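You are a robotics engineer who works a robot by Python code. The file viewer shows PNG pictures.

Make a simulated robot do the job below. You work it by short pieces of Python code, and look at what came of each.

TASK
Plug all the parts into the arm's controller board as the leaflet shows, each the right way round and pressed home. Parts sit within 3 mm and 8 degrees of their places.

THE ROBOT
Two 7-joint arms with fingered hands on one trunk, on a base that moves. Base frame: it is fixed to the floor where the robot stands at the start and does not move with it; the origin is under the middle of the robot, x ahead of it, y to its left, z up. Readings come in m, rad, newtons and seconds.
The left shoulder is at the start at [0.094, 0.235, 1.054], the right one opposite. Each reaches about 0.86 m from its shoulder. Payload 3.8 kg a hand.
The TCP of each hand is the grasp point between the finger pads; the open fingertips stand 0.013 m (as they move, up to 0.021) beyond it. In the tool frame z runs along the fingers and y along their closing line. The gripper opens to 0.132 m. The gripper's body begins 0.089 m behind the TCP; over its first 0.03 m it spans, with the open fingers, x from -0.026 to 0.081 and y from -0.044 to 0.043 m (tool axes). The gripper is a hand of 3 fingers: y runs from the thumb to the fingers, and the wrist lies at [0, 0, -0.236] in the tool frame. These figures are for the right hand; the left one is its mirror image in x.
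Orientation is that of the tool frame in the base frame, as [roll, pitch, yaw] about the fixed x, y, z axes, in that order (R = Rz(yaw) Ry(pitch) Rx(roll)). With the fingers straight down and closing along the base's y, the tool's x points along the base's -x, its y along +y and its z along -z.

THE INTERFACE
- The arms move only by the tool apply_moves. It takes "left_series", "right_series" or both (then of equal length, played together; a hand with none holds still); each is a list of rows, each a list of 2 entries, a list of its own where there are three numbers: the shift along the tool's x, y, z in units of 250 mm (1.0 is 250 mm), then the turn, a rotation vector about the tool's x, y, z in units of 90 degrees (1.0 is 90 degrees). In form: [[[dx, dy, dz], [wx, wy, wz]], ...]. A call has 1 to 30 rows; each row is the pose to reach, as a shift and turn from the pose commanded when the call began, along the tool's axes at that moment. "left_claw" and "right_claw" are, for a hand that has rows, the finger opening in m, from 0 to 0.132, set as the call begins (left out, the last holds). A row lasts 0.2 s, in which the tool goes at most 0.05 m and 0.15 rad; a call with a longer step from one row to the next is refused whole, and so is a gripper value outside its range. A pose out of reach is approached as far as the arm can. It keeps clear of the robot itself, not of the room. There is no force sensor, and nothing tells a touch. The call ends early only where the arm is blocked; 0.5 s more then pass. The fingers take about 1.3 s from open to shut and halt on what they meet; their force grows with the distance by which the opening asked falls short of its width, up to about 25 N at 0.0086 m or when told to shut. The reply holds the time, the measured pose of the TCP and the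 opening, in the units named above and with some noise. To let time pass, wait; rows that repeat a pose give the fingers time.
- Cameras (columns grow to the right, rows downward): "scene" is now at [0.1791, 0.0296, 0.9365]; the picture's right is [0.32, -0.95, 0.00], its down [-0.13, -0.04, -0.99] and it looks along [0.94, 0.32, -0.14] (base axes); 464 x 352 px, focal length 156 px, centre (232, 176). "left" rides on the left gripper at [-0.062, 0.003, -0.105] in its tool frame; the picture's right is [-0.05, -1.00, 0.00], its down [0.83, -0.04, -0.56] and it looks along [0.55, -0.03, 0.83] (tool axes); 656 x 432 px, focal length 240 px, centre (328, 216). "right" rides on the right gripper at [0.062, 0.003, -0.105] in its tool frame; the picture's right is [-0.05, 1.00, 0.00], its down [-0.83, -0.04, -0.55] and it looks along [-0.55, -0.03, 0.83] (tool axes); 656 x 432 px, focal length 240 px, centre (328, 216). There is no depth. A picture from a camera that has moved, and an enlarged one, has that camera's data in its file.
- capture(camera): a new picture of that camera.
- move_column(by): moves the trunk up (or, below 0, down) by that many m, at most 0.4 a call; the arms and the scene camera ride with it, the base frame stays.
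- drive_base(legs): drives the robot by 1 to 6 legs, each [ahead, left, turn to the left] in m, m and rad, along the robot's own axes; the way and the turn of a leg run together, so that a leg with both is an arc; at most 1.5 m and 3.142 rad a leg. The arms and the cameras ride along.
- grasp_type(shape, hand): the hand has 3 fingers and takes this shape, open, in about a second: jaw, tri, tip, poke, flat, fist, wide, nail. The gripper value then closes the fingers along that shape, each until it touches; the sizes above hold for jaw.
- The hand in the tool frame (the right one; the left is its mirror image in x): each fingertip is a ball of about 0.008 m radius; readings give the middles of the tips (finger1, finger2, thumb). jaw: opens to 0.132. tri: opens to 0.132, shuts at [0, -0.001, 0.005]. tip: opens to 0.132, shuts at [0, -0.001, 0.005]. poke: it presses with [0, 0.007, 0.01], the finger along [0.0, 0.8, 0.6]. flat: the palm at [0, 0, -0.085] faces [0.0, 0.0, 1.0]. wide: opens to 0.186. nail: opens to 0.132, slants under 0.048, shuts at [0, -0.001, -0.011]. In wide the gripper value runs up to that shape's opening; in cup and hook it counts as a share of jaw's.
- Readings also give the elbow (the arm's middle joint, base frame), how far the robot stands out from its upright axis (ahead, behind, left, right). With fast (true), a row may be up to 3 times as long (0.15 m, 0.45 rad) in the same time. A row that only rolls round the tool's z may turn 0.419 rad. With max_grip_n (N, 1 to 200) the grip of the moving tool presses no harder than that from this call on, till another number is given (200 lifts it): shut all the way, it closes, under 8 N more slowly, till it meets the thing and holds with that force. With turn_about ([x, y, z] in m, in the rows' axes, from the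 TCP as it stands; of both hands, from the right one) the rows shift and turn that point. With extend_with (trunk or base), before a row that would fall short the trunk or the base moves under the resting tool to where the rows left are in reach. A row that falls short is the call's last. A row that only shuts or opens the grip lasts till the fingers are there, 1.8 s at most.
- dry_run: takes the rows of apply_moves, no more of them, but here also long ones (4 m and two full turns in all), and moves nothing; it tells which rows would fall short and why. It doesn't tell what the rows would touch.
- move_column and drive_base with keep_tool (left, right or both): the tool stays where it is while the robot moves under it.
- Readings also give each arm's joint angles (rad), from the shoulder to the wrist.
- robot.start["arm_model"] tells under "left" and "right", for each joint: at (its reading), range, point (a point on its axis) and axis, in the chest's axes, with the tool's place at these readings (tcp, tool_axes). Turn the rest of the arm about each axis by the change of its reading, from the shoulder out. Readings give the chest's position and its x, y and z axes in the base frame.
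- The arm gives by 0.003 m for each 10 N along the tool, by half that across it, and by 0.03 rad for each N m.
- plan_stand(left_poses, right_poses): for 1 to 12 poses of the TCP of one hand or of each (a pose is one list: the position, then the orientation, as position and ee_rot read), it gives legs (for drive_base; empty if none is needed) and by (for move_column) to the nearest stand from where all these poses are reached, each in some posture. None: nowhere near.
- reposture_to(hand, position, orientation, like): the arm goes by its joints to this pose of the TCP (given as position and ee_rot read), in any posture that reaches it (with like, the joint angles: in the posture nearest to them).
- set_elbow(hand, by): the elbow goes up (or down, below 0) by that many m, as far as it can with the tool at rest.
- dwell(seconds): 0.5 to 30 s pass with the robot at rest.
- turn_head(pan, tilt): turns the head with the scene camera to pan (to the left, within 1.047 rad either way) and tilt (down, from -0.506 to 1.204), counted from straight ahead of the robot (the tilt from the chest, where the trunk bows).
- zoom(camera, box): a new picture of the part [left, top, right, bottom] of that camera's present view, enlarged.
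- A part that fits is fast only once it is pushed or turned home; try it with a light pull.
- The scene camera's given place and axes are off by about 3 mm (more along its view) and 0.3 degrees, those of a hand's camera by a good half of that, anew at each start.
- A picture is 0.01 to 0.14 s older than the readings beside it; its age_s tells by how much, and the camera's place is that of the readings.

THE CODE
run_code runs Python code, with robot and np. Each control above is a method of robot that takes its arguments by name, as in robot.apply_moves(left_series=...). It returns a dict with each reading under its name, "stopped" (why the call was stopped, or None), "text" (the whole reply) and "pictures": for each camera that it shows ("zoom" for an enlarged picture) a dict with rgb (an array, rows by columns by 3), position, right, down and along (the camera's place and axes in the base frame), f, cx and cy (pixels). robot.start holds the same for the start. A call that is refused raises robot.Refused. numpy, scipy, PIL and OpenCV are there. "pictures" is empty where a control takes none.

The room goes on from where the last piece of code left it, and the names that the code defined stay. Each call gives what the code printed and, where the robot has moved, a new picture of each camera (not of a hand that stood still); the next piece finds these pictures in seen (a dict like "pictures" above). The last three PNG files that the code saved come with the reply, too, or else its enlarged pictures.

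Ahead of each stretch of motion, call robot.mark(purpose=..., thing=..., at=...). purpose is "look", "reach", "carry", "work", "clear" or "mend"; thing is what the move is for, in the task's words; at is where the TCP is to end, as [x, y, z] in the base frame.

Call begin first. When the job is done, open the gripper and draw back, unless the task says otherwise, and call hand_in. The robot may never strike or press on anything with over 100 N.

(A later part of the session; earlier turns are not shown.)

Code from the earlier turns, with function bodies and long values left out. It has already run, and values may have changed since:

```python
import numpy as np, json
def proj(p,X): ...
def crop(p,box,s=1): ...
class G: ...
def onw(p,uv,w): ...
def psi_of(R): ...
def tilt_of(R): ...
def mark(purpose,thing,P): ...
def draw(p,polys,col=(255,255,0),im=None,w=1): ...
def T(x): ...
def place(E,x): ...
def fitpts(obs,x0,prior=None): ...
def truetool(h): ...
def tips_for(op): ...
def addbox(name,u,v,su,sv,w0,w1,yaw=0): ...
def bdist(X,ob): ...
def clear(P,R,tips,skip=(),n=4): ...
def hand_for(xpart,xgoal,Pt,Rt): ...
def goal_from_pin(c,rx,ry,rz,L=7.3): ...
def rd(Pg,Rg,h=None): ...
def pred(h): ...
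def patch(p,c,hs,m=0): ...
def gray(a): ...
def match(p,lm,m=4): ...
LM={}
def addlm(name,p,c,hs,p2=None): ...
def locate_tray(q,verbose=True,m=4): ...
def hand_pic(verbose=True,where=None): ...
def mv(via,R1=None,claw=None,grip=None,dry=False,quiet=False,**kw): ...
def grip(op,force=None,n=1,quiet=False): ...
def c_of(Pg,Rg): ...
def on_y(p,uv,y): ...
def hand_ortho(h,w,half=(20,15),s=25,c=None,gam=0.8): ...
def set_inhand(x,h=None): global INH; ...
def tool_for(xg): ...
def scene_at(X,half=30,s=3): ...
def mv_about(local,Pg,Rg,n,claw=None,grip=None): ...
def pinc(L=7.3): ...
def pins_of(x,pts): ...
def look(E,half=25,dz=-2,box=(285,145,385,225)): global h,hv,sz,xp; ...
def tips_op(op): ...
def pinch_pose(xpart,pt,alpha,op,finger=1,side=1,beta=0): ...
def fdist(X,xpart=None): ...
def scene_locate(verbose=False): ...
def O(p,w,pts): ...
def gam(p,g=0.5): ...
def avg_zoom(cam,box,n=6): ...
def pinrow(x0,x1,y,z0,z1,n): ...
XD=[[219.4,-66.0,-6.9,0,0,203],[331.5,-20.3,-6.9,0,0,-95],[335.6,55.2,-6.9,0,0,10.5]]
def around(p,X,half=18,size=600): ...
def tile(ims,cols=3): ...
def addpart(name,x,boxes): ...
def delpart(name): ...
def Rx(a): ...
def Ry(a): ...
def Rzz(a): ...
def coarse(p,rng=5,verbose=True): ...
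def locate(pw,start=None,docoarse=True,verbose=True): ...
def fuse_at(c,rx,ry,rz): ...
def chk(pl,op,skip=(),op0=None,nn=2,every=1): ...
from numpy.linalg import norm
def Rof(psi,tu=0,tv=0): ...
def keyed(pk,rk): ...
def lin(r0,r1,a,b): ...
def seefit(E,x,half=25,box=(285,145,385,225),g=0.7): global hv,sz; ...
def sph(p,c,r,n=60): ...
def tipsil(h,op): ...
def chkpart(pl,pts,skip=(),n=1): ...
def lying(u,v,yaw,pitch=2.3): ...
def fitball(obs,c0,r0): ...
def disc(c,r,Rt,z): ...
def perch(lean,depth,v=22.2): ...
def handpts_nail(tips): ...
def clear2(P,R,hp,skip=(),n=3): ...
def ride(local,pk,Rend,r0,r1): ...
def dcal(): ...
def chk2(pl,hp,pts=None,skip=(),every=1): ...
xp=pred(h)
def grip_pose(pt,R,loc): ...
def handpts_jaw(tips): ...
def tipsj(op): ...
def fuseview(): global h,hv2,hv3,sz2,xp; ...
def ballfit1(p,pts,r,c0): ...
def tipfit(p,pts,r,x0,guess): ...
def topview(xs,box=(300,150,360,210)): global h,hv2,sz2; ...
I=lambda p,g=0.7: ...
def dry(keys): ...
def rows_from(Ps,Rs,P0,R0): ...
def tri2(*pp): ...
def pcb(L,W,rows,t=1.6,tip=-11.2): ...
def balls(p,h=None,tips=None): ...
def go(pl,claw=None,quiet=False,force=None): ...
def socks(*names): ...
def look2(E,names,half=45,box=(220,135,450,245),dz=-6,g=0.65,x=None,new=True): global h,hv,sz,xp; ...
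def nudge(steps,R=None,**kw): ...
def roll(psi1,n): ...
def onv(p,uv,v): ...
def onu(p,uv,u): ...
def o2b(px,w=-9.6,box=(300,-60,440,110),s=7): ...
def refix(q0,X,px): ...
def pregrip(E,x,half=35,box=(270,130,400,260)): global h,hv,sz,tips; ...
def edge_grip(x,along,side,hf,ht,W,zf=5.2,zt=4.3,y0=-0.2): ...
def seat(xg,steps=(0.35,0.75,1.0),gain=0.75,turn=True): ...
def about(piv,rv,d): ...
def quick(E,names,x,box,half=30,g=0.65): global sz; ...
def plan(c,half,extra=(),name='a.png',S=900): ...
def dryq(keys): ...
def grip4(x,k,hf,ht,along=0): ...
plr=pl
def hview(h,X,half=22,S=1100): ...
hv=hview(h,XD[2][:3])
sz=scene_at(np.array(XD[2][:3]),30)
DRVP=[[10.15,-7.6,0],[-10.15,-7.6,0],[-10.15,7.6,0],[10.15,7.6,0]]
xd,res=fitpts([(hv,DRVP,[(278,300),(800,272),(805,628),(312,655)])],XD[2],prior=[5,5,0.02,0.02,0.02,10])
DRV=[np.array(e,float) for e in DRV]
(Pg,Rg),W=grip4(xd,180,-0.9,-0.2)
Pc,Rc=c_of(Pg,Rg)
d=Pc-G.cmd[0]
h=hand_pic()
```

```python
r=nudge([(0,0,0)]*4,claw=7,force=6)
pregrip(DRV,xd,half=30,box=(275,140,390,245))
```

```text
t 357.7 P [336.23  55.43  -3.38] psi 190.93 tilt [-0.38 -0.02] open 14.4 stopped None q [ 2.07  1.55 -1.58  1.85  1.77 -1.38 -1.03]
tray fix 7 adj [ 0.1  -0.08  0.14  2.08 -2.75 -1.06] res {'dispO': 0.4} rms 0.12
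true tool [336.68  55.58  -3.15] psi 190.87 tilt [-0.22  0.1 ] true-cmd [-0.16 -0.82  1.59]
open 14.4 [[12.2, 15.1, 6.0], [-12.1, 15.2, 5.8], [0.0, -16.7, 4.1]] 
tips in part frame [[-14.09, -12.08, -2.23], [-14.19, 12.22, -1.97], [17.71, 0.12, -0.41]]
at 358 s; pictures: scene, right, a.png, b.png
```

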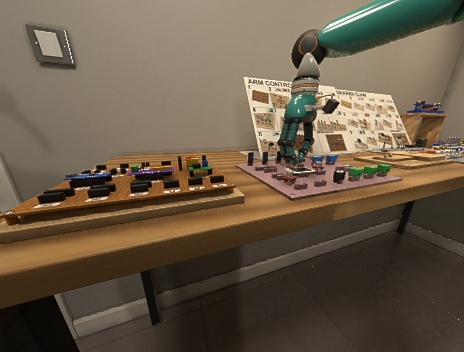

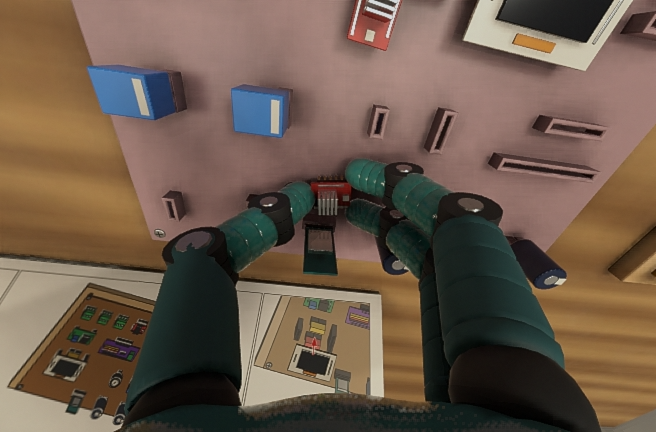

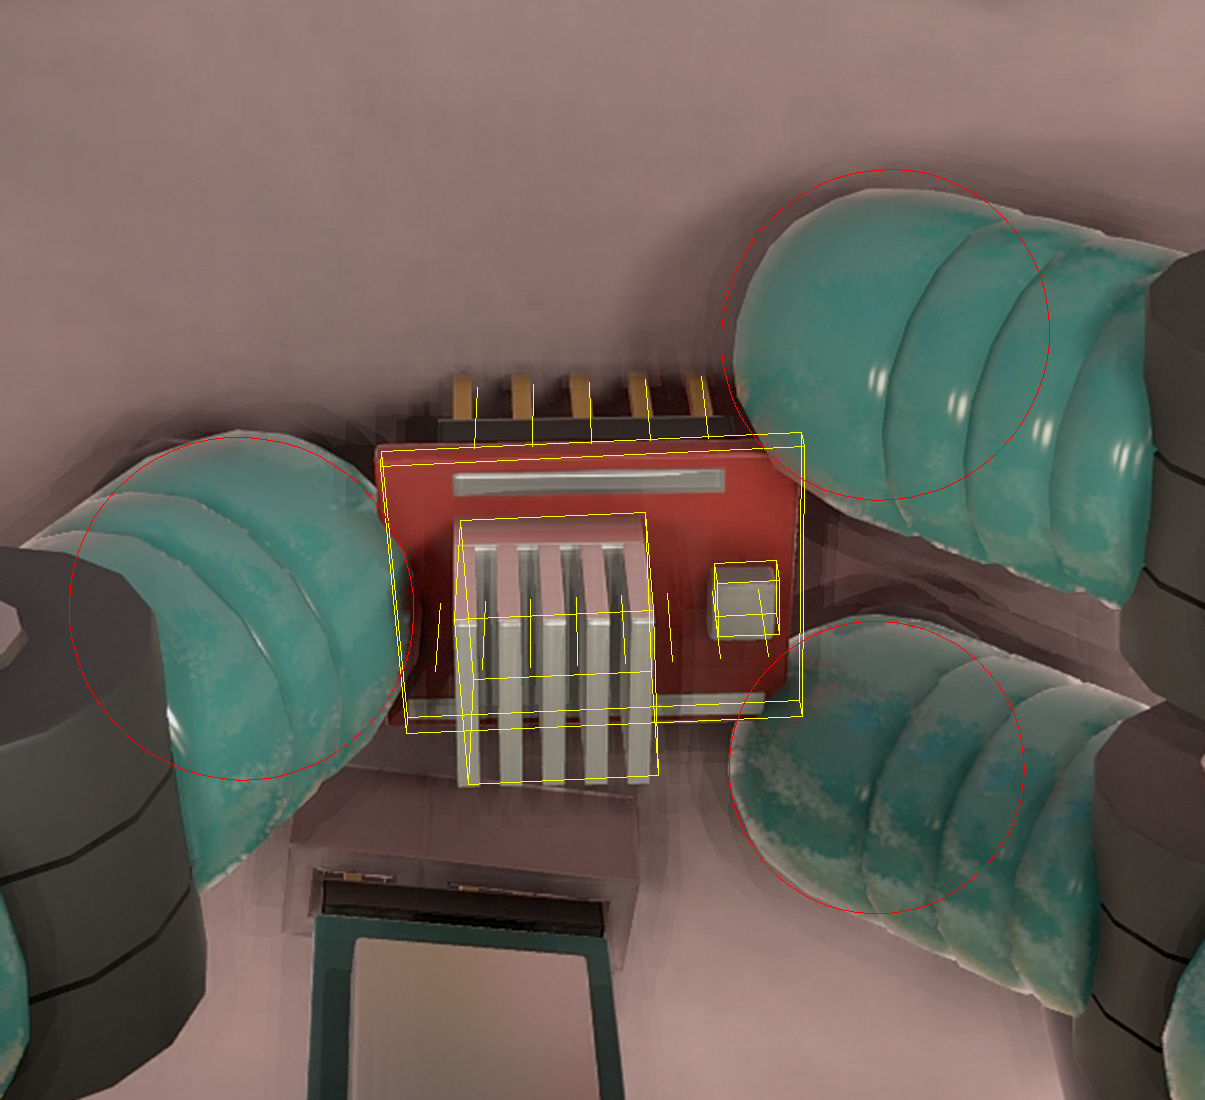

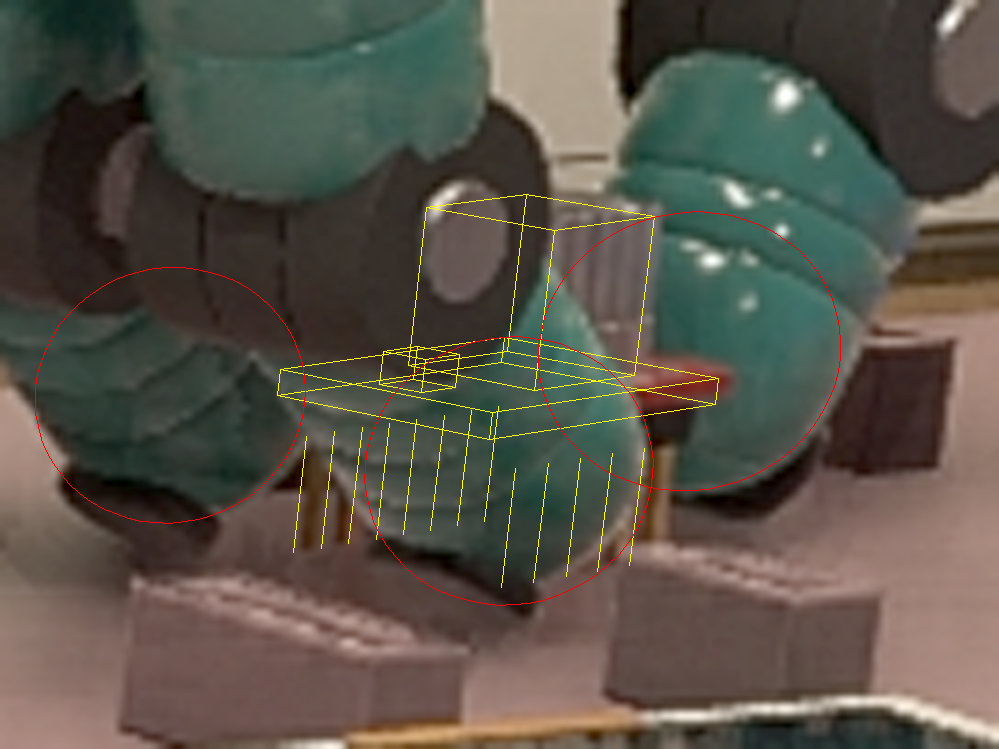

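```python
mark('carry','red driver',[-84,-64,24])
r=nudge([(0,0,1.5),(0,0,5),(0,-0.3,10),(0,-1,15)])
xl=xd+[0.3,-1,15.3,0,0,0]
pregrip(DRV,xl,half=30,box=(275,140,390,245))
draw(gam(hv,0.7),place(DRV,xl)).save('a.png');draw(gam(sz,0.7),place(DRV,xl)).save('b.png')
```

```text
t 359.0 P [336.47  56.39  11.22] psi 190.88 tilt [-0.31 -0.06] open 14.4 stopped None q [ 2.09  1.56 -1.57  1.85  1.79 -1.42 -1.04]
tray fix 6 adj [ 1.17 -1.45 -0.04  2.32 -1.11  0.18] res {'dispO': 0.43} rms 0.13
true tool [337.75  55.18  11.3 ] psi 190.89 tilt [-0.25  0.07] true-cmd [ 0.9  -0.22  1.05]
open 14.4 [[12.2, 15.1, 6.0], [-12.1, 15.2, 5.8], [0.0, -16.7, 4.1]] 
tips in part frame [[-13.23, -11.64, -3.06], [-13.34, 12.66, -2.81], [18.57, 0.56, -1.26]]
at 359 s; pictures: scene, right, a.png, b.png
```

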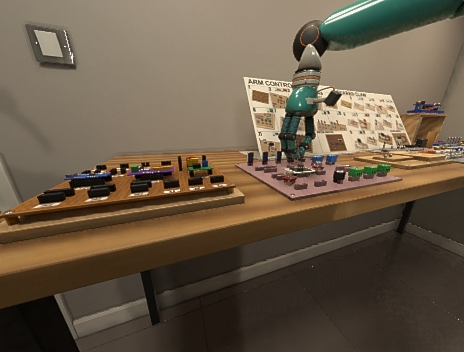

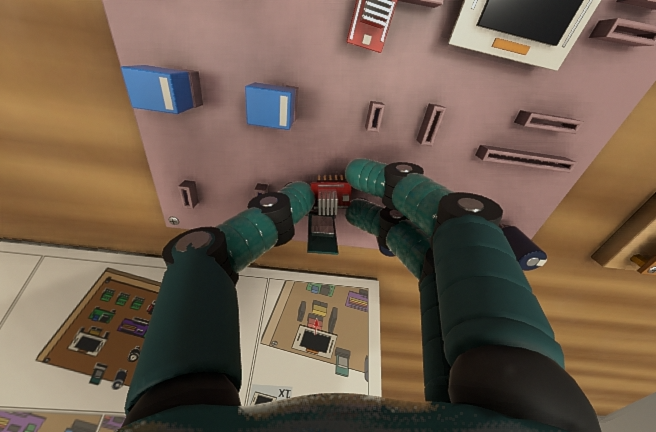

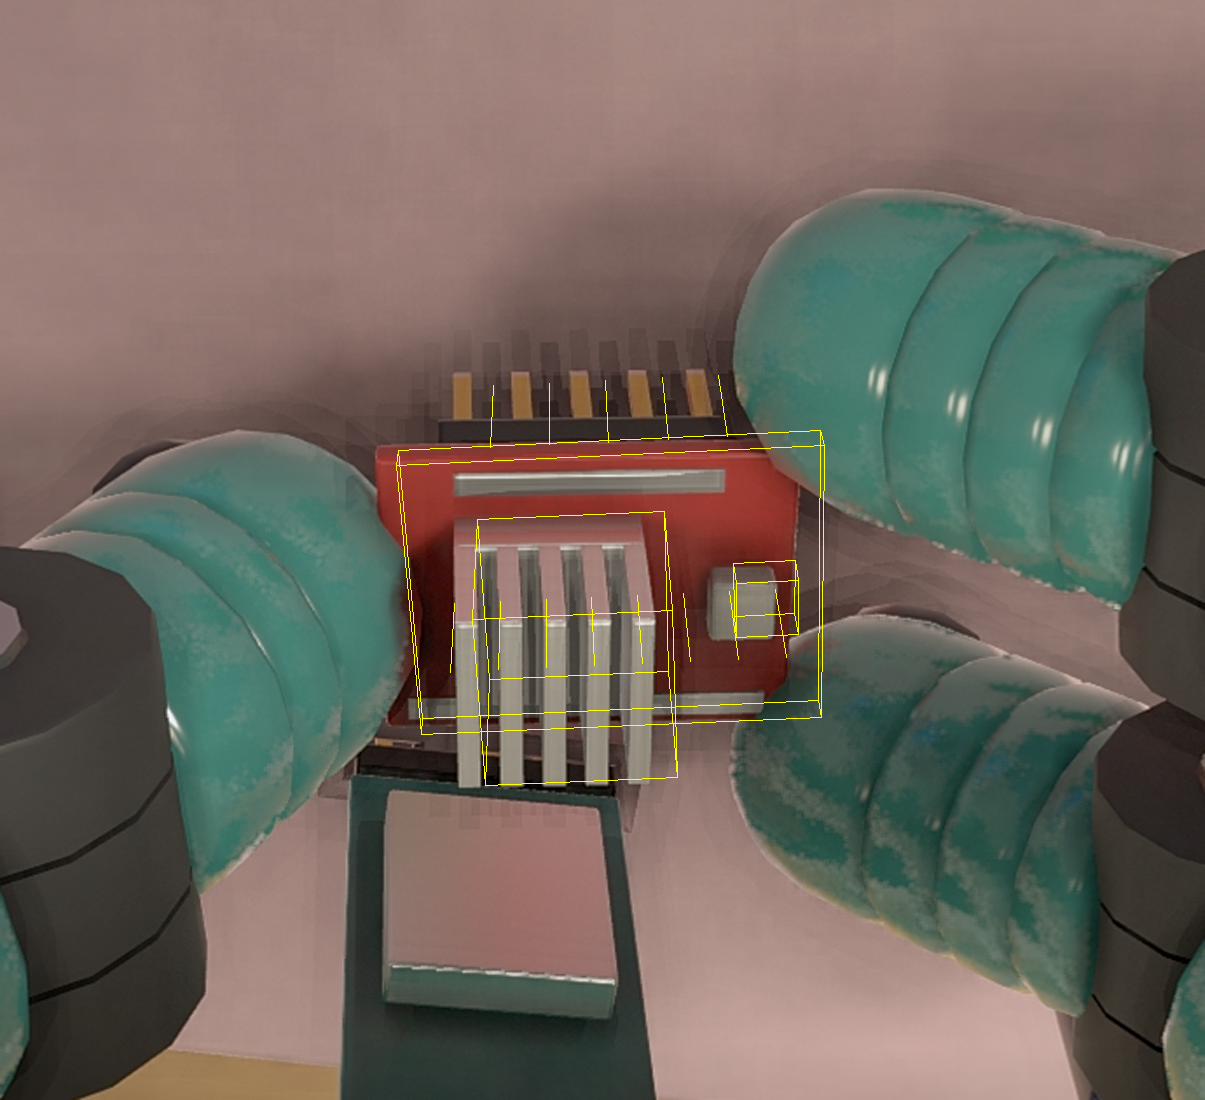

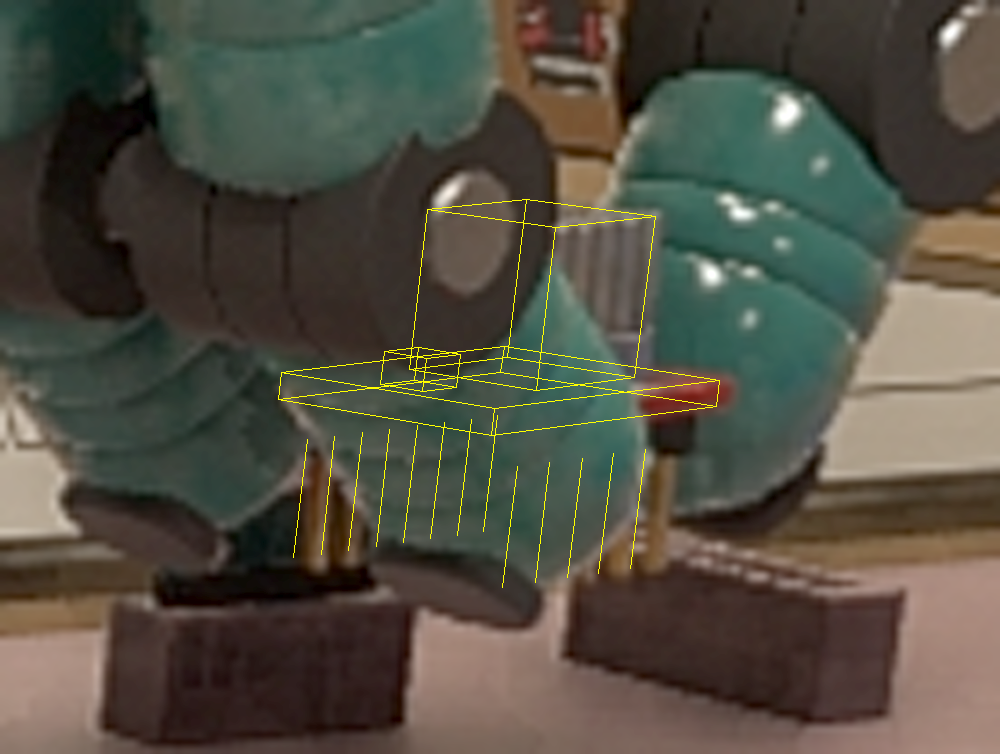

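```python
t,R=T(xd);HS=(np.array([[342.966,52.3987,2.7],[334.1293,50.6811,2.7],[332.3204,59.4811,2.7],[341.3225,61.1694,2.7]])-t)@R;print(HS.round(2))
HS=[[6.55,-4.3,9.6],[-2.45,-4.3,9.6],[-2.45,4.65,9.6],[6.55,4.65,9.6]]
PIN5=[[x,-6.7,-11.2] for x in (5.92,2.96,0,-2.96,-5.92)]
xl2,res=fitpts([(hv,HS+PIN5+[DRVP[0],DRVP[3]],[(456,624),(655,620),(651,783),(459,787),(462,374),(520,373),(579,372),(637,371),(695,370),(376,463),(389,724)])],[337,55,7.8,0,0,10],prior=[9,9,0.3,9,9,9]);print(xl2.round(2),np.round(res,2))
set_inhand(xl2)
draw(gam(hv,0.7),place(DRV,xl2)).save('a.png');draw(gam(sz,0.7),place(DRV,xl2)).save('b.png')
delpart('drv2')
Pg,Rg=tool_for([-84+0.03,-63.95,24.5,0,0,0]);print(Pg,psi_of(Rg),tilt_of(Rg))
offB=np.array([-0.5,-0.7,2.1]);Ph=Pg-offB;P0=G.cmd[0]
pl=keyed([(2,P0+[-1,-4,16]),(5,P0+[-35,-22,44]),(11,(120,-30,66)),(16,(-50,-60,60)),(19,Ph+[1,0,14]),(22,Ph)],[(2,psi_of(G.cmd[1]),*tilt_of(G.cmd[1]))]+lin(2,19,(psi_of(G.cmd[1]),*tilt_of(G.cmd[1])),(psi_of(Rg),*tilt_of(Rg))))
chk2(pl,handpts_jaw(tipsj(14.4)),pts=[[x,y,-11.2] for x in(-9,9) for y in (-6.35,6.35)],every=2);print(robot.dry_run(right_series=rows_from(*pl))['text'][:100])
print(norm(np.diff(np.vstack([P0,pl[0]]),axis=0),axis=1).round(0))
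```

```text
[[ 6.6  -4.2   9.6 ]
 [-2.41 -4.22  9.6 ]
 [-2.52  4.76  9.6 ]
 [ 6.64  4.72  9.6 ]]
[337.27  54.77   7.78  -1.44  -2.1    8.01] [-0.01  0.02 -0.02  0.03 -0.05 -0.02  0.04 -0.02  0.09 -0.03  0.07 -0.03 -0.01 -0.02 -0.04 -0.02 -0.08 -0.01  0.04 -0.08 -0.02  0.18  0.   -0.   -0.01 -0.02
 -0.03 -0.03]
in hand [0.32 0.53 3.53]
[-83.3122 -63.7014  28.0118] 182.9388642634812 [-2.3341  1.5407]
rows 22 max step 40.5 mm 0.009 rad
0 [337.5  53.9  17.2] [(4.5, 'cap2', 'f2d'), (8.6, 'radio', 'f2')] (13.0, 'radio')
2 [331.   46.9  37.6] [(15.0, 'cap2', 'f2n'), (16.3, 'radio', 'th')] (20.0, 'radio')
4 [302.7  33.2  55.3] [(36.9, 'radio', 'thn'), (37.0, 'cap2', 'f2n')] (40.2, 'cap2')
6 [255.9  13.5  61.4] [(55.3, 'disp.0', 'f1n'), (55.7, 'disp.1', 'f1n')] (56.3, 'h1')
8 [189.6 -10.3  65.6] [(61.8, 'h2', 'thn'), (63.4, 'hD0a', 'thn')] (62.6, 'hD0a')
10 [120.9 -30.2  67. ] [(34.1, 'buck.2', 'f2n'), (41.4, 'buck.0', 'f2n')] (37.5, 'buck.2')
12 [ 45.4 -45.5  66. ] [(33.9, 'buck.1', 'thn'), (36.6, 'pur.2', 'f2n')] (34.8, 'buck.1')
14 [-26.6 -57.3  63.1] [(39.3, 'sM2a', 'thn'), (40.0, 'sM1b', 'f1n')] (38.9, 'pur.1')
16 [-64.1 -61.7  56.1] [(32.3, 'sM1a', 'thn'), (33.1, 'sM0b', 'f1n')] (32.8, 'sM0a')
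18 [-80.9 -63.2  41. ] [(18.5, 'sM0b', 'f1n'), (18.5, 'sM1a', 'thn')] (17.7, 'sM0a')
20 [-81.8 -63.2  29.4] [(8.0, 'sM0b', 'f1n'), (8.2, 'sM0a', 'f2n')] (6.2, 'sM0a')
21 [-81.9 -63.2  27. ] [(6.2, 'sM0a', 'f2n'), (6.3, 'sM0b', 'f1n')] (3.7, 'sM0a')
every row is in reach
right fingertips at the last pose, as now bent (base frame): [[0.617, 0.533, 0
[ 6. 11. 13. 18. 19. 22. 29. 34. 37. 37. 35. 37. 40. 39. 34. 23. 16. 14.  9.  6.  6.  2.]
at 359 s; pictures: scene, a.png, b.png
```

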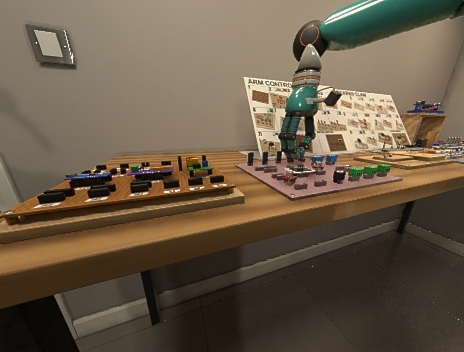

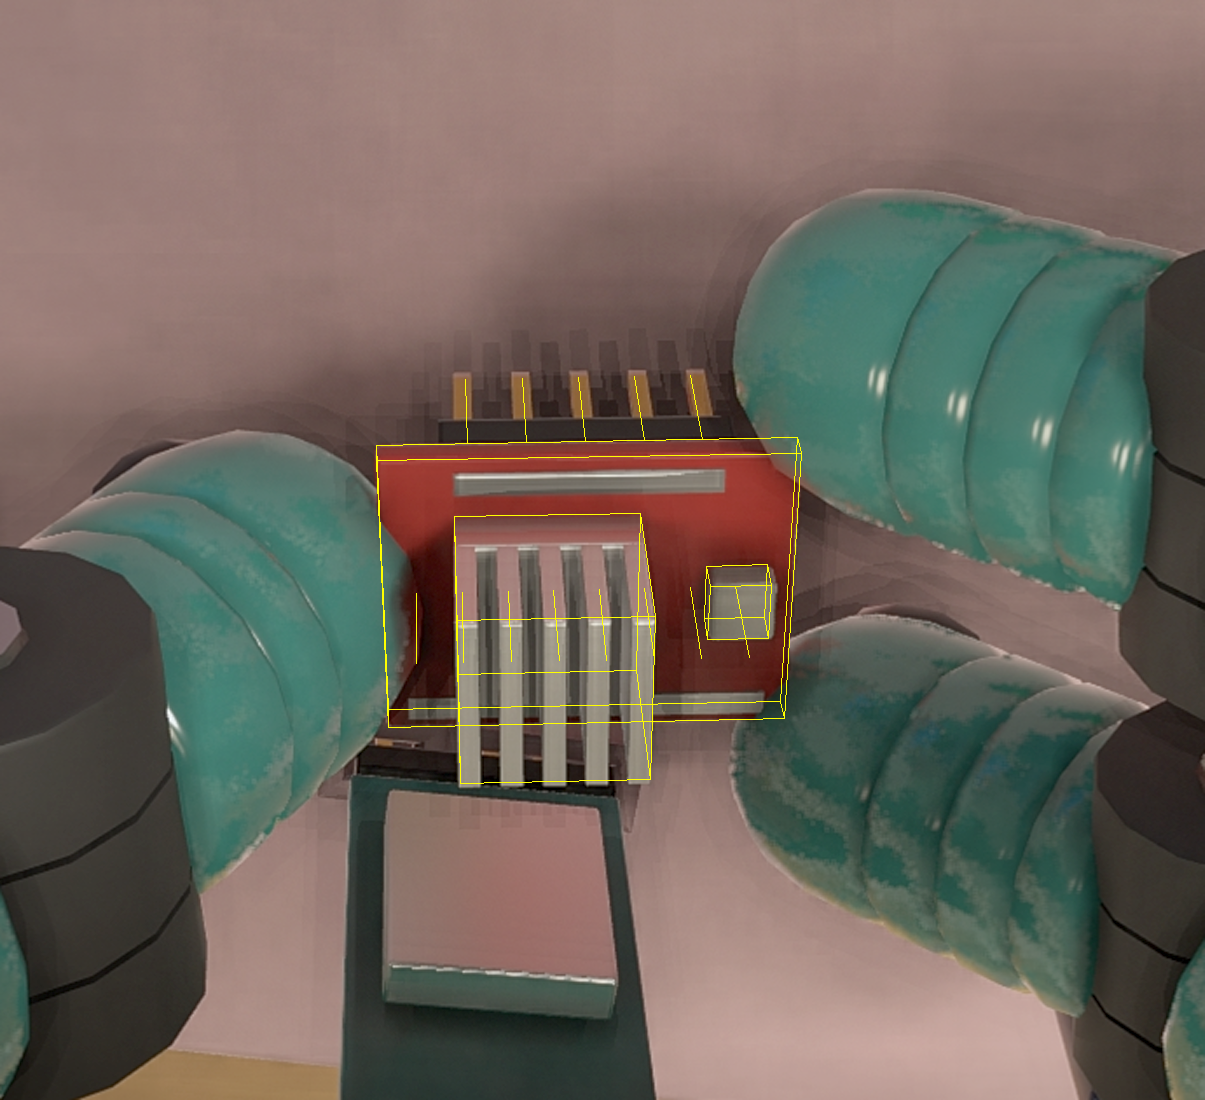

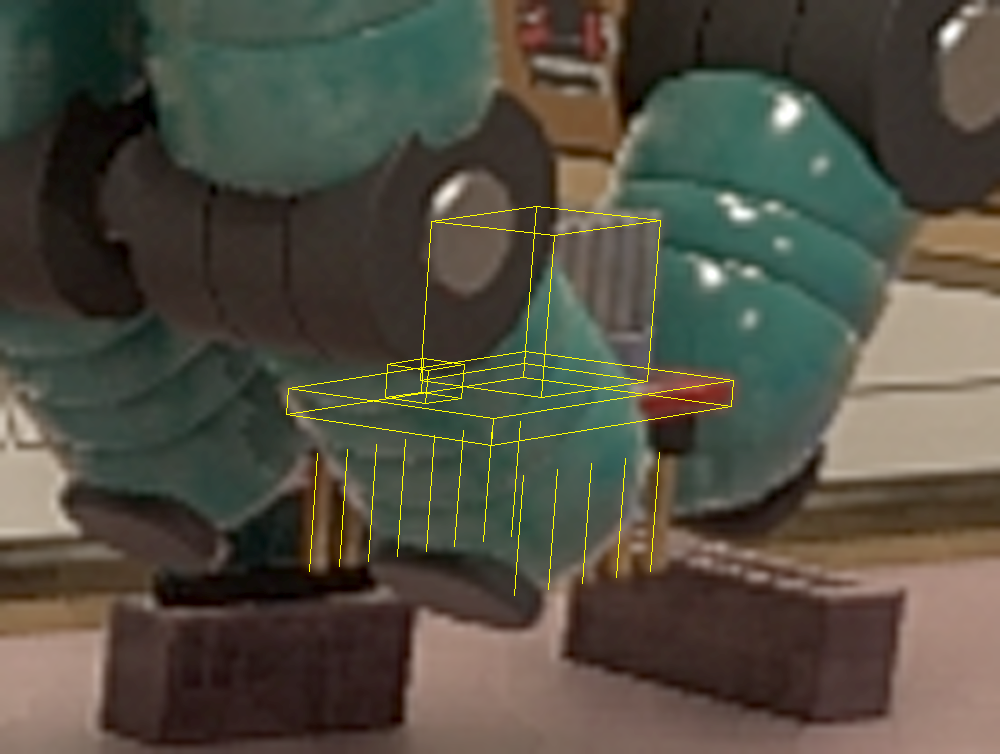

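```python
r=go(pl)
look2(DRV,('sM0a','sM0b'),25,(275,140,390,245))
```

```text
t 363.8 P [-82.44 -62.56  28.82] psi 182.96 tilt [-2.56  1.25] open 12.8 stopped None q [ 2.39  0.55 -1.52  1.81  1.84 -1.32  0.12]
board fix nh 2068 dpos [-0.02 -1.02  0.3 ] drot [ 0.5 -1.8  0.7]
true tool [-82.32 -63.54  29.14] psi 183.00 tilt [-2.46  1.27] true-cmd [ 0.49 -0.54  3.23]
tips [[12.0, 16.4, 5.7], [-12.1, 15.2, 5.8], [-0.3, -16.5, 5.0]] open 12.8
pred [-82.98 -63.8   25.63  -0.27   0.12   0.07]
at 364 s; pictures: scene, right, a.png, b.png
```

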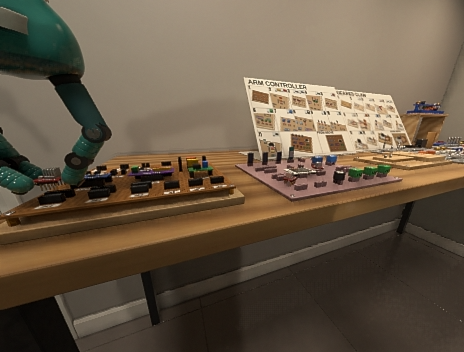

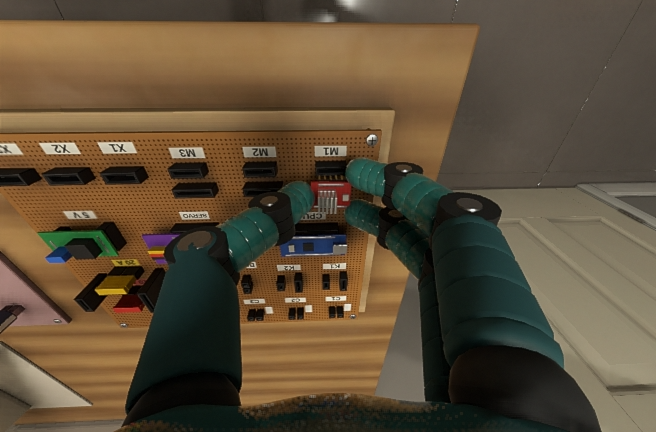

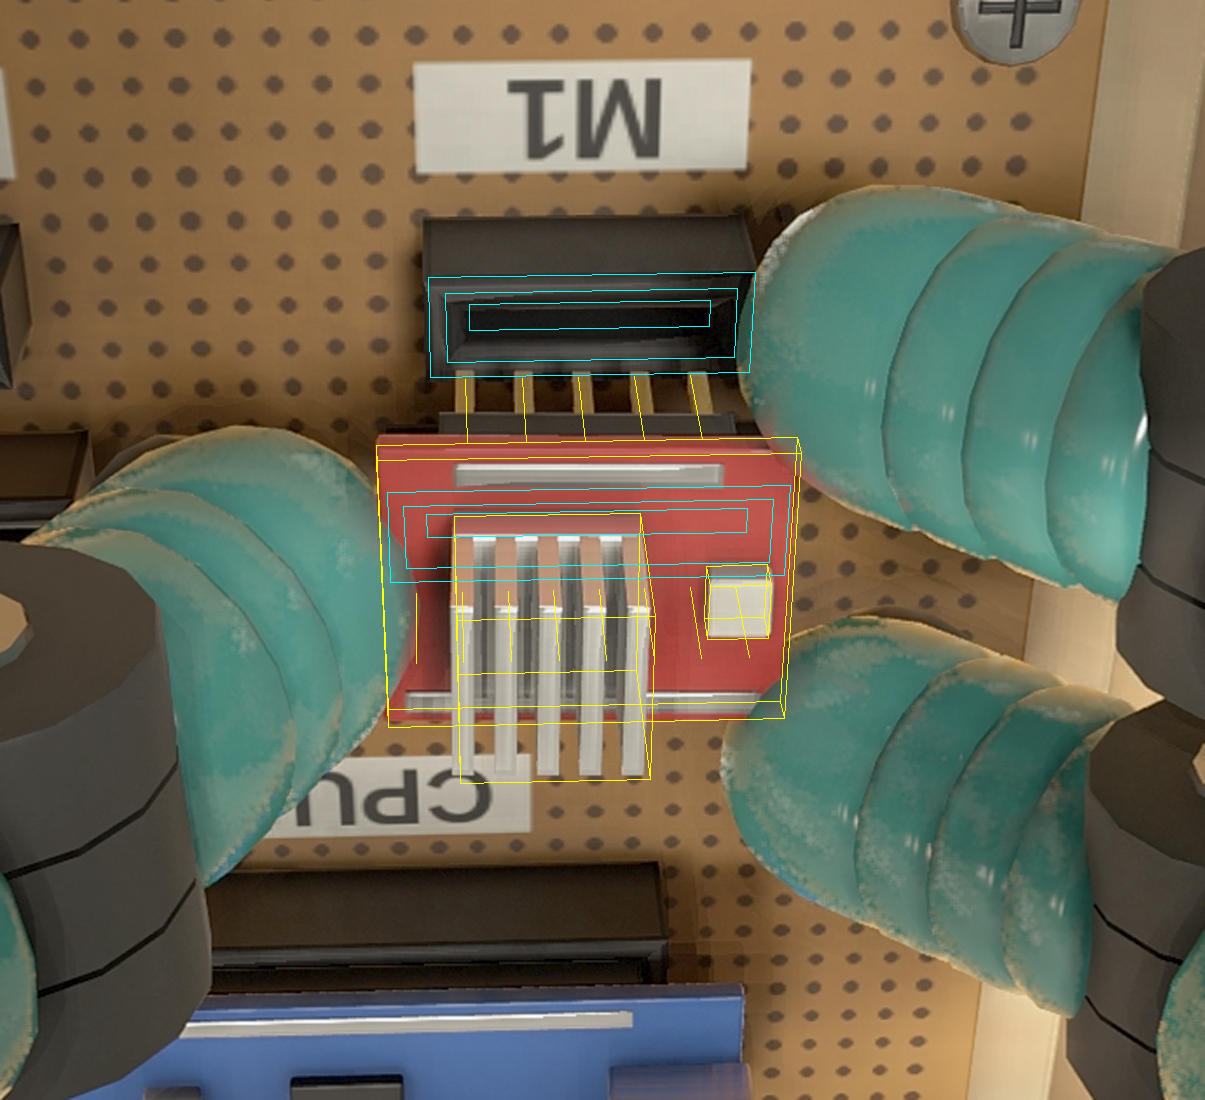

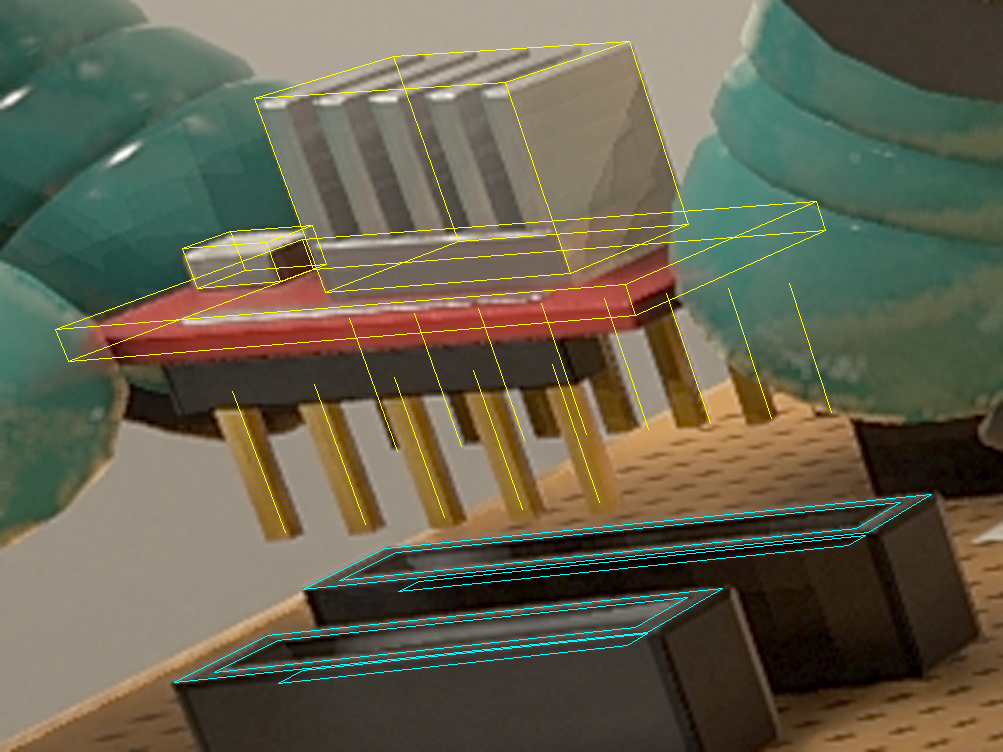

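```python
xh,res=fitpts([(hv,HS+PIN5+[DRVP[3]],[(451,611),(649,609),(642,775),(452,776),(465,372),(523,372),(582,372),(640,372),(698,372),(388,720)]),
 (sz,HS+PIN5+[DRVP[0]],[(508,88),(262,101),(395,57),(631,43),(598,514),(520,519),(441,526),(360,533),(278,541),(630,297)])],xp);print(xh.round(2),np.round(res,2))
set_inhand(xh)
draw(hv,socks('sM0a','sM0b'),col=(0,255,255),im=draw(gam(hv,0.65),place(DRV,xh))).save('c.png')
mark('carry','red driver',[-84,-64,22])
r=seat([-83.97,-63.95,19.0,0,0,0],gain=0.85)
look2(DRV,('sM0a','sM0b'),25,(275,140,390,245))
```

```text
[-82.9  -64.03  25.55   1.54   1.13  -0.06] [-0.03 -0.03  0.01 -0.01  0.13 -0.02  0.1   0.02  0.07  0.01  0.04 -0.01 -0.05 -0.03 -0.09 -0.05 -0.13 -0.07 -0.08  0.16  0.2   0.26 -0.21  0.23  0.06 -0.09
  0.13  0.13  0.11 -0.14  0.03 -0.02 -0.04 -0.05 -0.04 -0.08 -0.04 -0.17 -0.21 -0.08]
in hand [0.55 0.46 3.6 ]
move [-1.14  0.18 -6.55] turn 1.91
t 364.6 P [-83.01 -61.65  21.82] psi 182.73 tilt [-1.64 -0.02] open 12.8 stopped None q [ 2.38  0.53 -1.53  1.78  1.86 -1.33  0.1 ]
board fix nh 2028 dpos [ 0.03 -1.54  0.66] drot [ 1.2 -1.8  2.6]
true tool [-82.94 -63.07  22.54] psi 182.88 tilt [-1.54  0.04] true-cmd [ 0.84 -0.22  3.18]
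tips [[12.0, 16.4, 5.7], [-12.1, 15.2, 5.8], [0.3, -17.5, 4.0]] open 12.8
pred [-83.47 -63.64  18.95   0.31   0.2   -0.15]
at 365 s; pictures: scene, right, c.png, a.png, b.png
```

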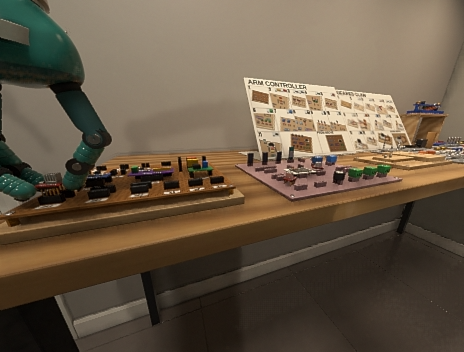

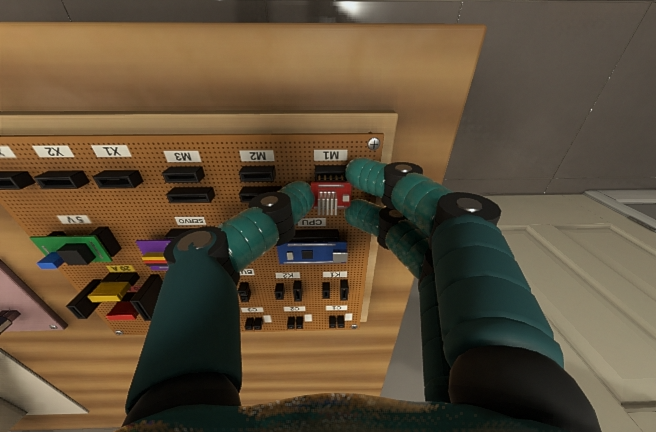

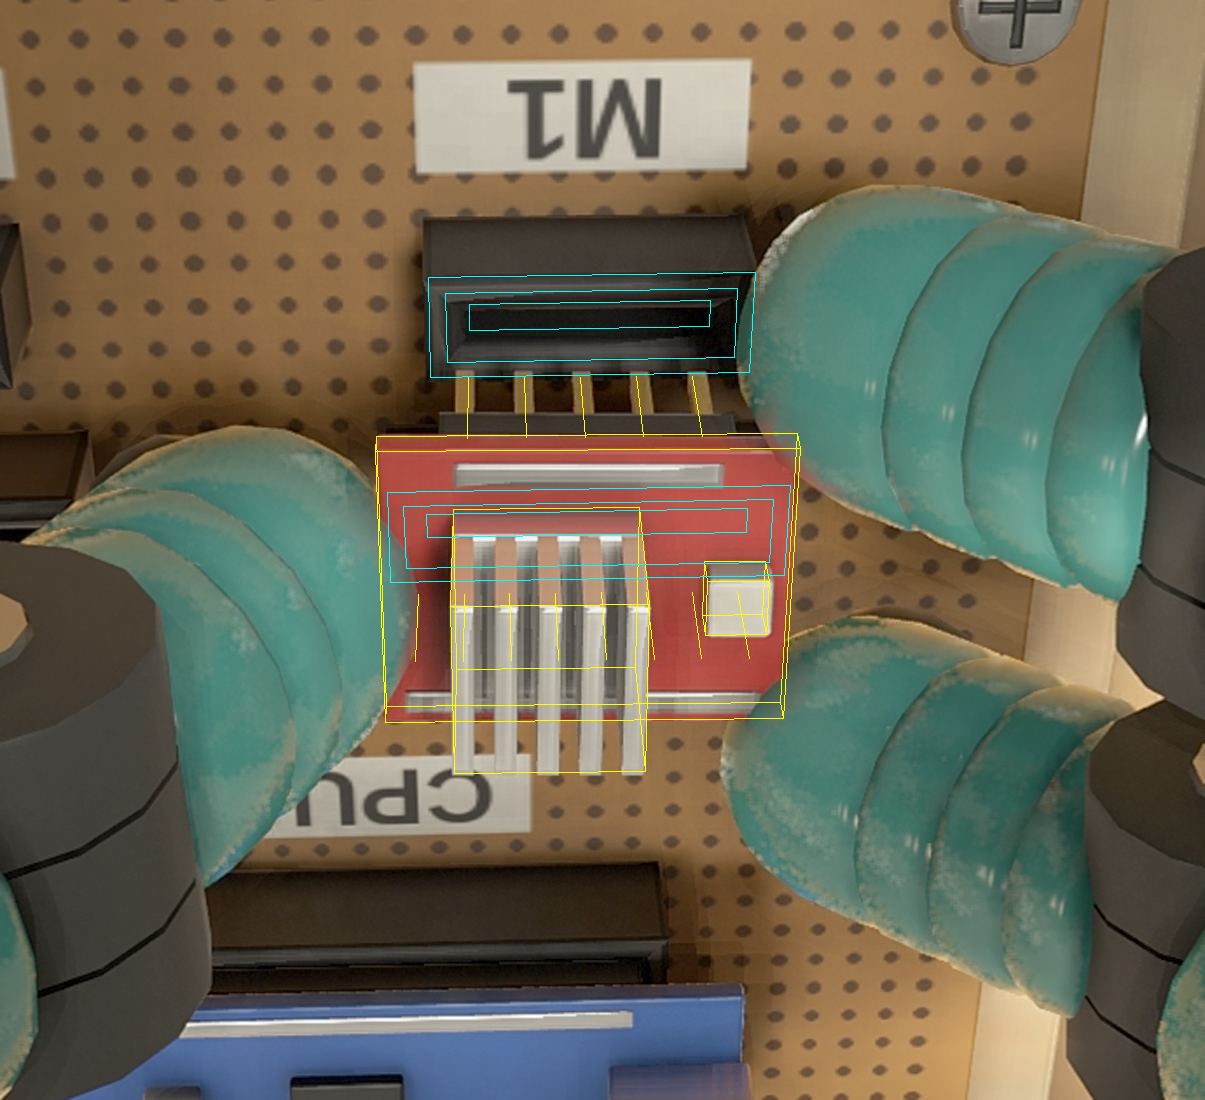

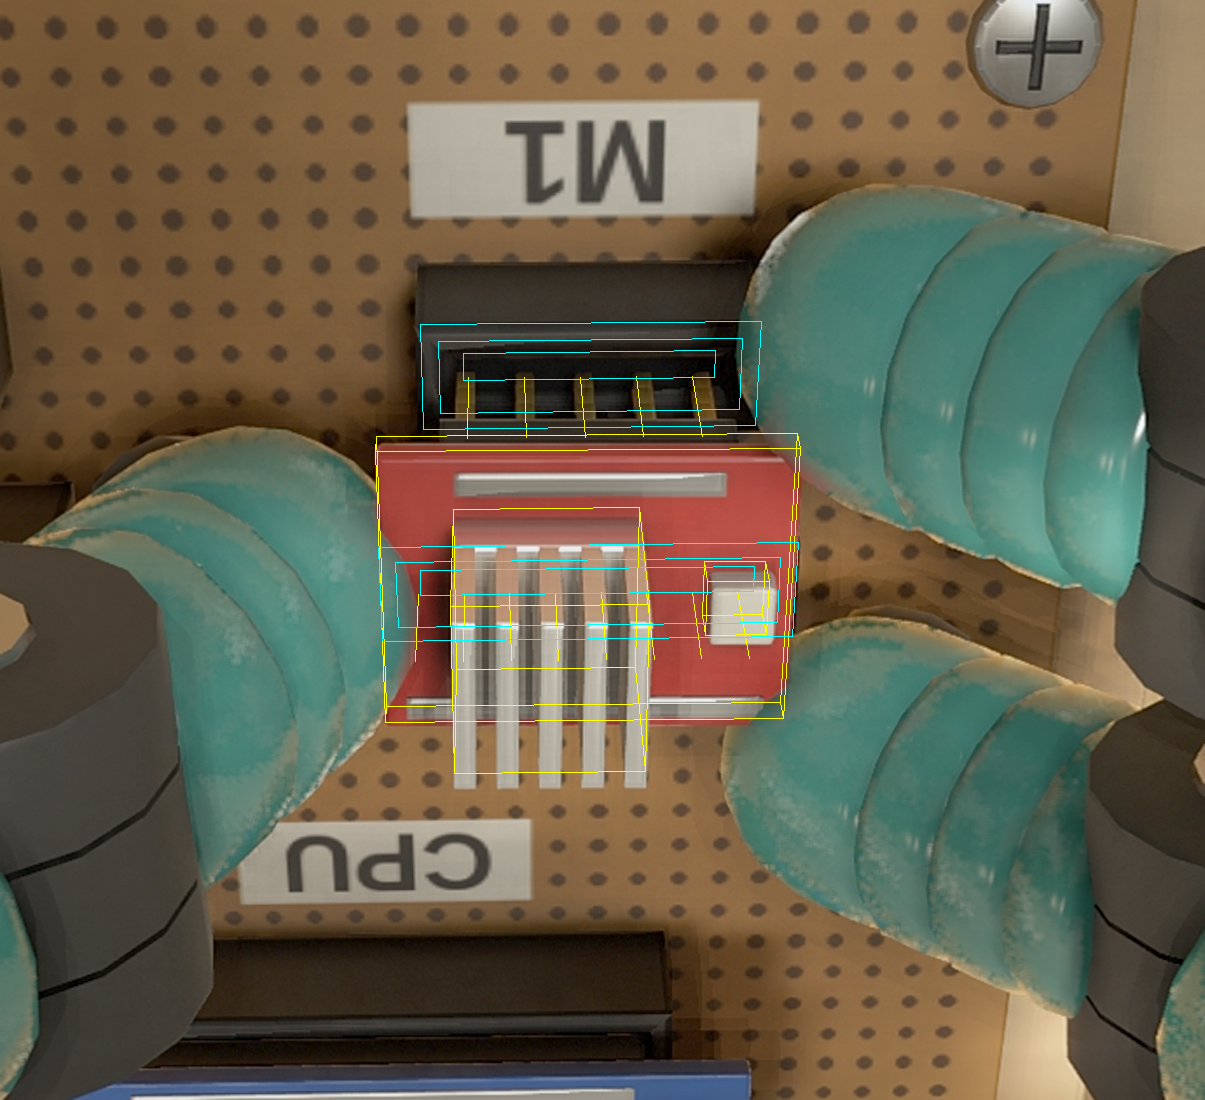

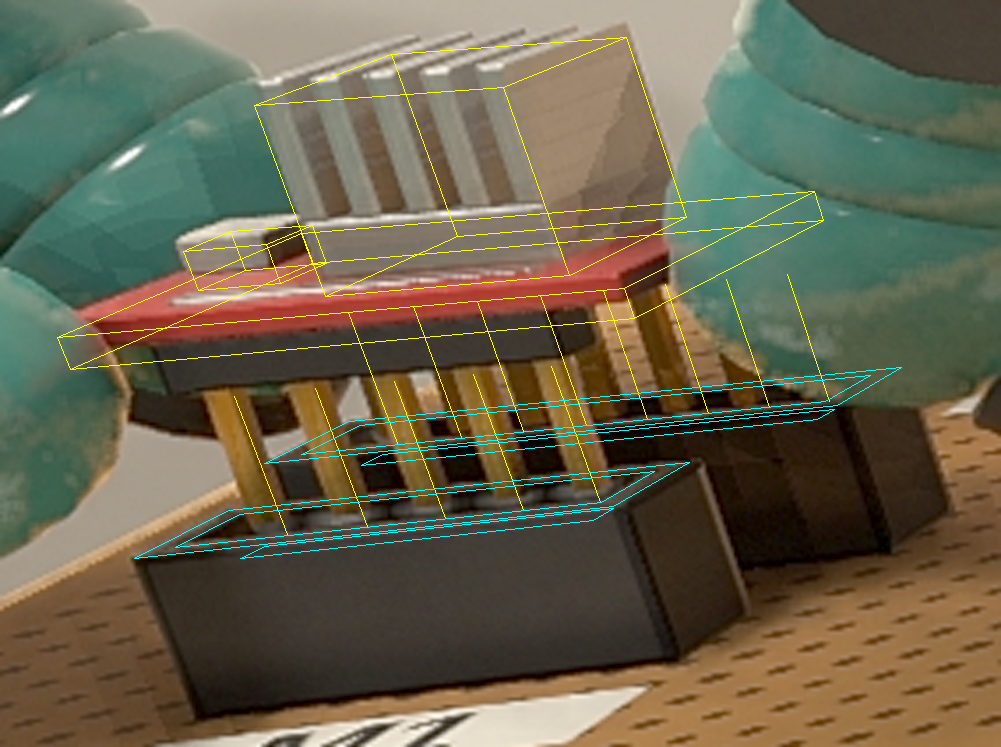

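```python
xh,res=fitpts([(hv,HS+PIN5,[(452,627),(652,626),(646,787),(454,788),(465,374),(525,374),(584,374),(643,374),(702,374)]),
 (sz,[HS[0],HS[1],HS[3],DRVP[0],PIN5[4]],[(503,65),(257,83),(624,24),(622,273),(264,528)])],xp);print(xh.round(2),np.round(res,2))
t,R=T(xh);print((np.array([[0,-6.35,-11.2],[0,6.35,-11.2]])@R.T+t).round(2))
draw(gam(sz,0.65),place(DRV,xh)).save('b.png')
print(clear2(*truetool(h),handpts_jaw(np.array(G.r['right_fingertips'])*1000),n=4))
```

```text
[-83.6  -63.64  19.72  -1.15   0.4    0.46] [-0.02 -0.05 -0.03 -0.15  0.12 -0.04  0.15  0.07  0.15  0.08  0.04  0.04 -0.03 -0.01 -0.09 -0.05 -0.16 -0.1   0.2   0.23 -0.16  0.2   0.2   0.02 -0.22 -0.22
  0.03 -0.34]
[[-83.62 -70.21   8.65]
 [-83.72 -57.52   8.39]]
[(2.2, 'sM0a', 'f2'), (3.4, 'sM0b', 'f1'), (4.4, 'sM1a', 'thn'), (6.3, 'sM1b', 'thn')]
at 365 s; pictures: b.png
```

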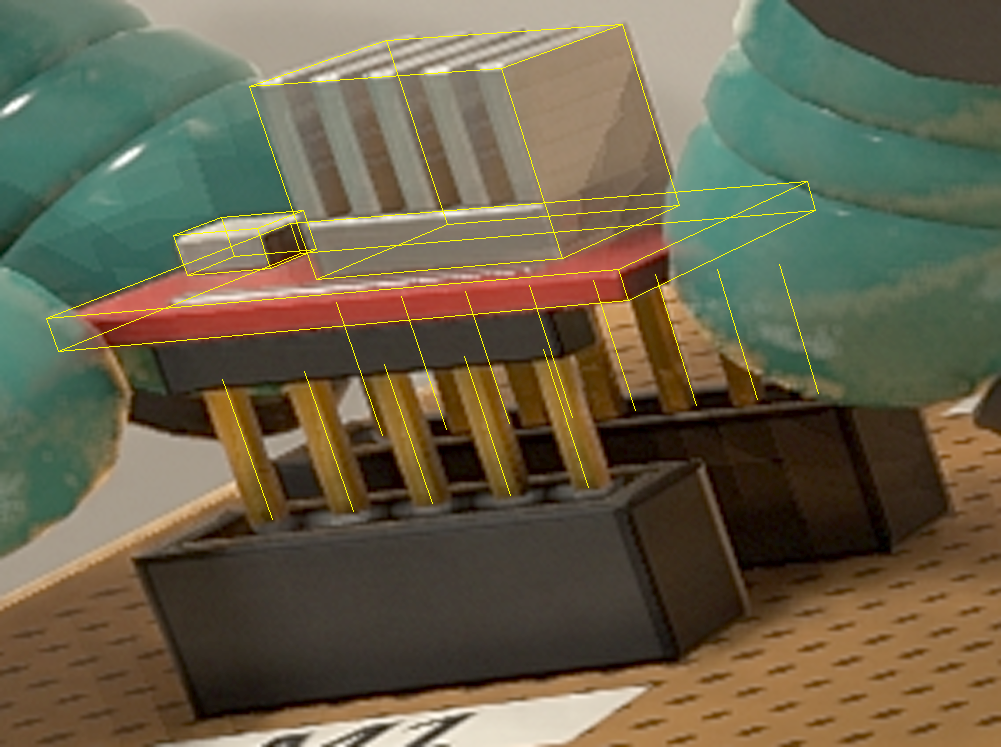

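```python
mark('work','red driver',[-88,-64,34])
r=nudge([(0,0,0),(0,0,0.5),(0,0,7),(0,0,17),(0,0,24)],claw=25,force=200)
look2(DRV,('sM0a','sM0b'),25,(275,125,390,230),x=xh)
```

```text
t 366.7 P [-83.66 -62.57  46.42] psi 182.85 tilt [-1.64 -0.02] open 24.5 stopped None q [ 2.4   0.54 -1.49  1.77  1.89 -1.37  0.09]
board fix nh 2327 dpos [ 0.46 -1.   -0.46] drot [ 0.9 -1.5  1.1]
true tool [-83.11 -63.49  46.  ] psi 182.91 tilt [-1.55  0.02] true-cmd [ 0.67 -0.64  2.64]
tips [[12.3, 21.2, 5.0], [-12.1, 20.8, 5.5], [-0.7, -21.4, 4.6]] open 24.5
pred [-83.6  -63.64  19.72  -1.15   0.4    0.46]
at 367 s; pictures: scene, right, a.png, b.png
```

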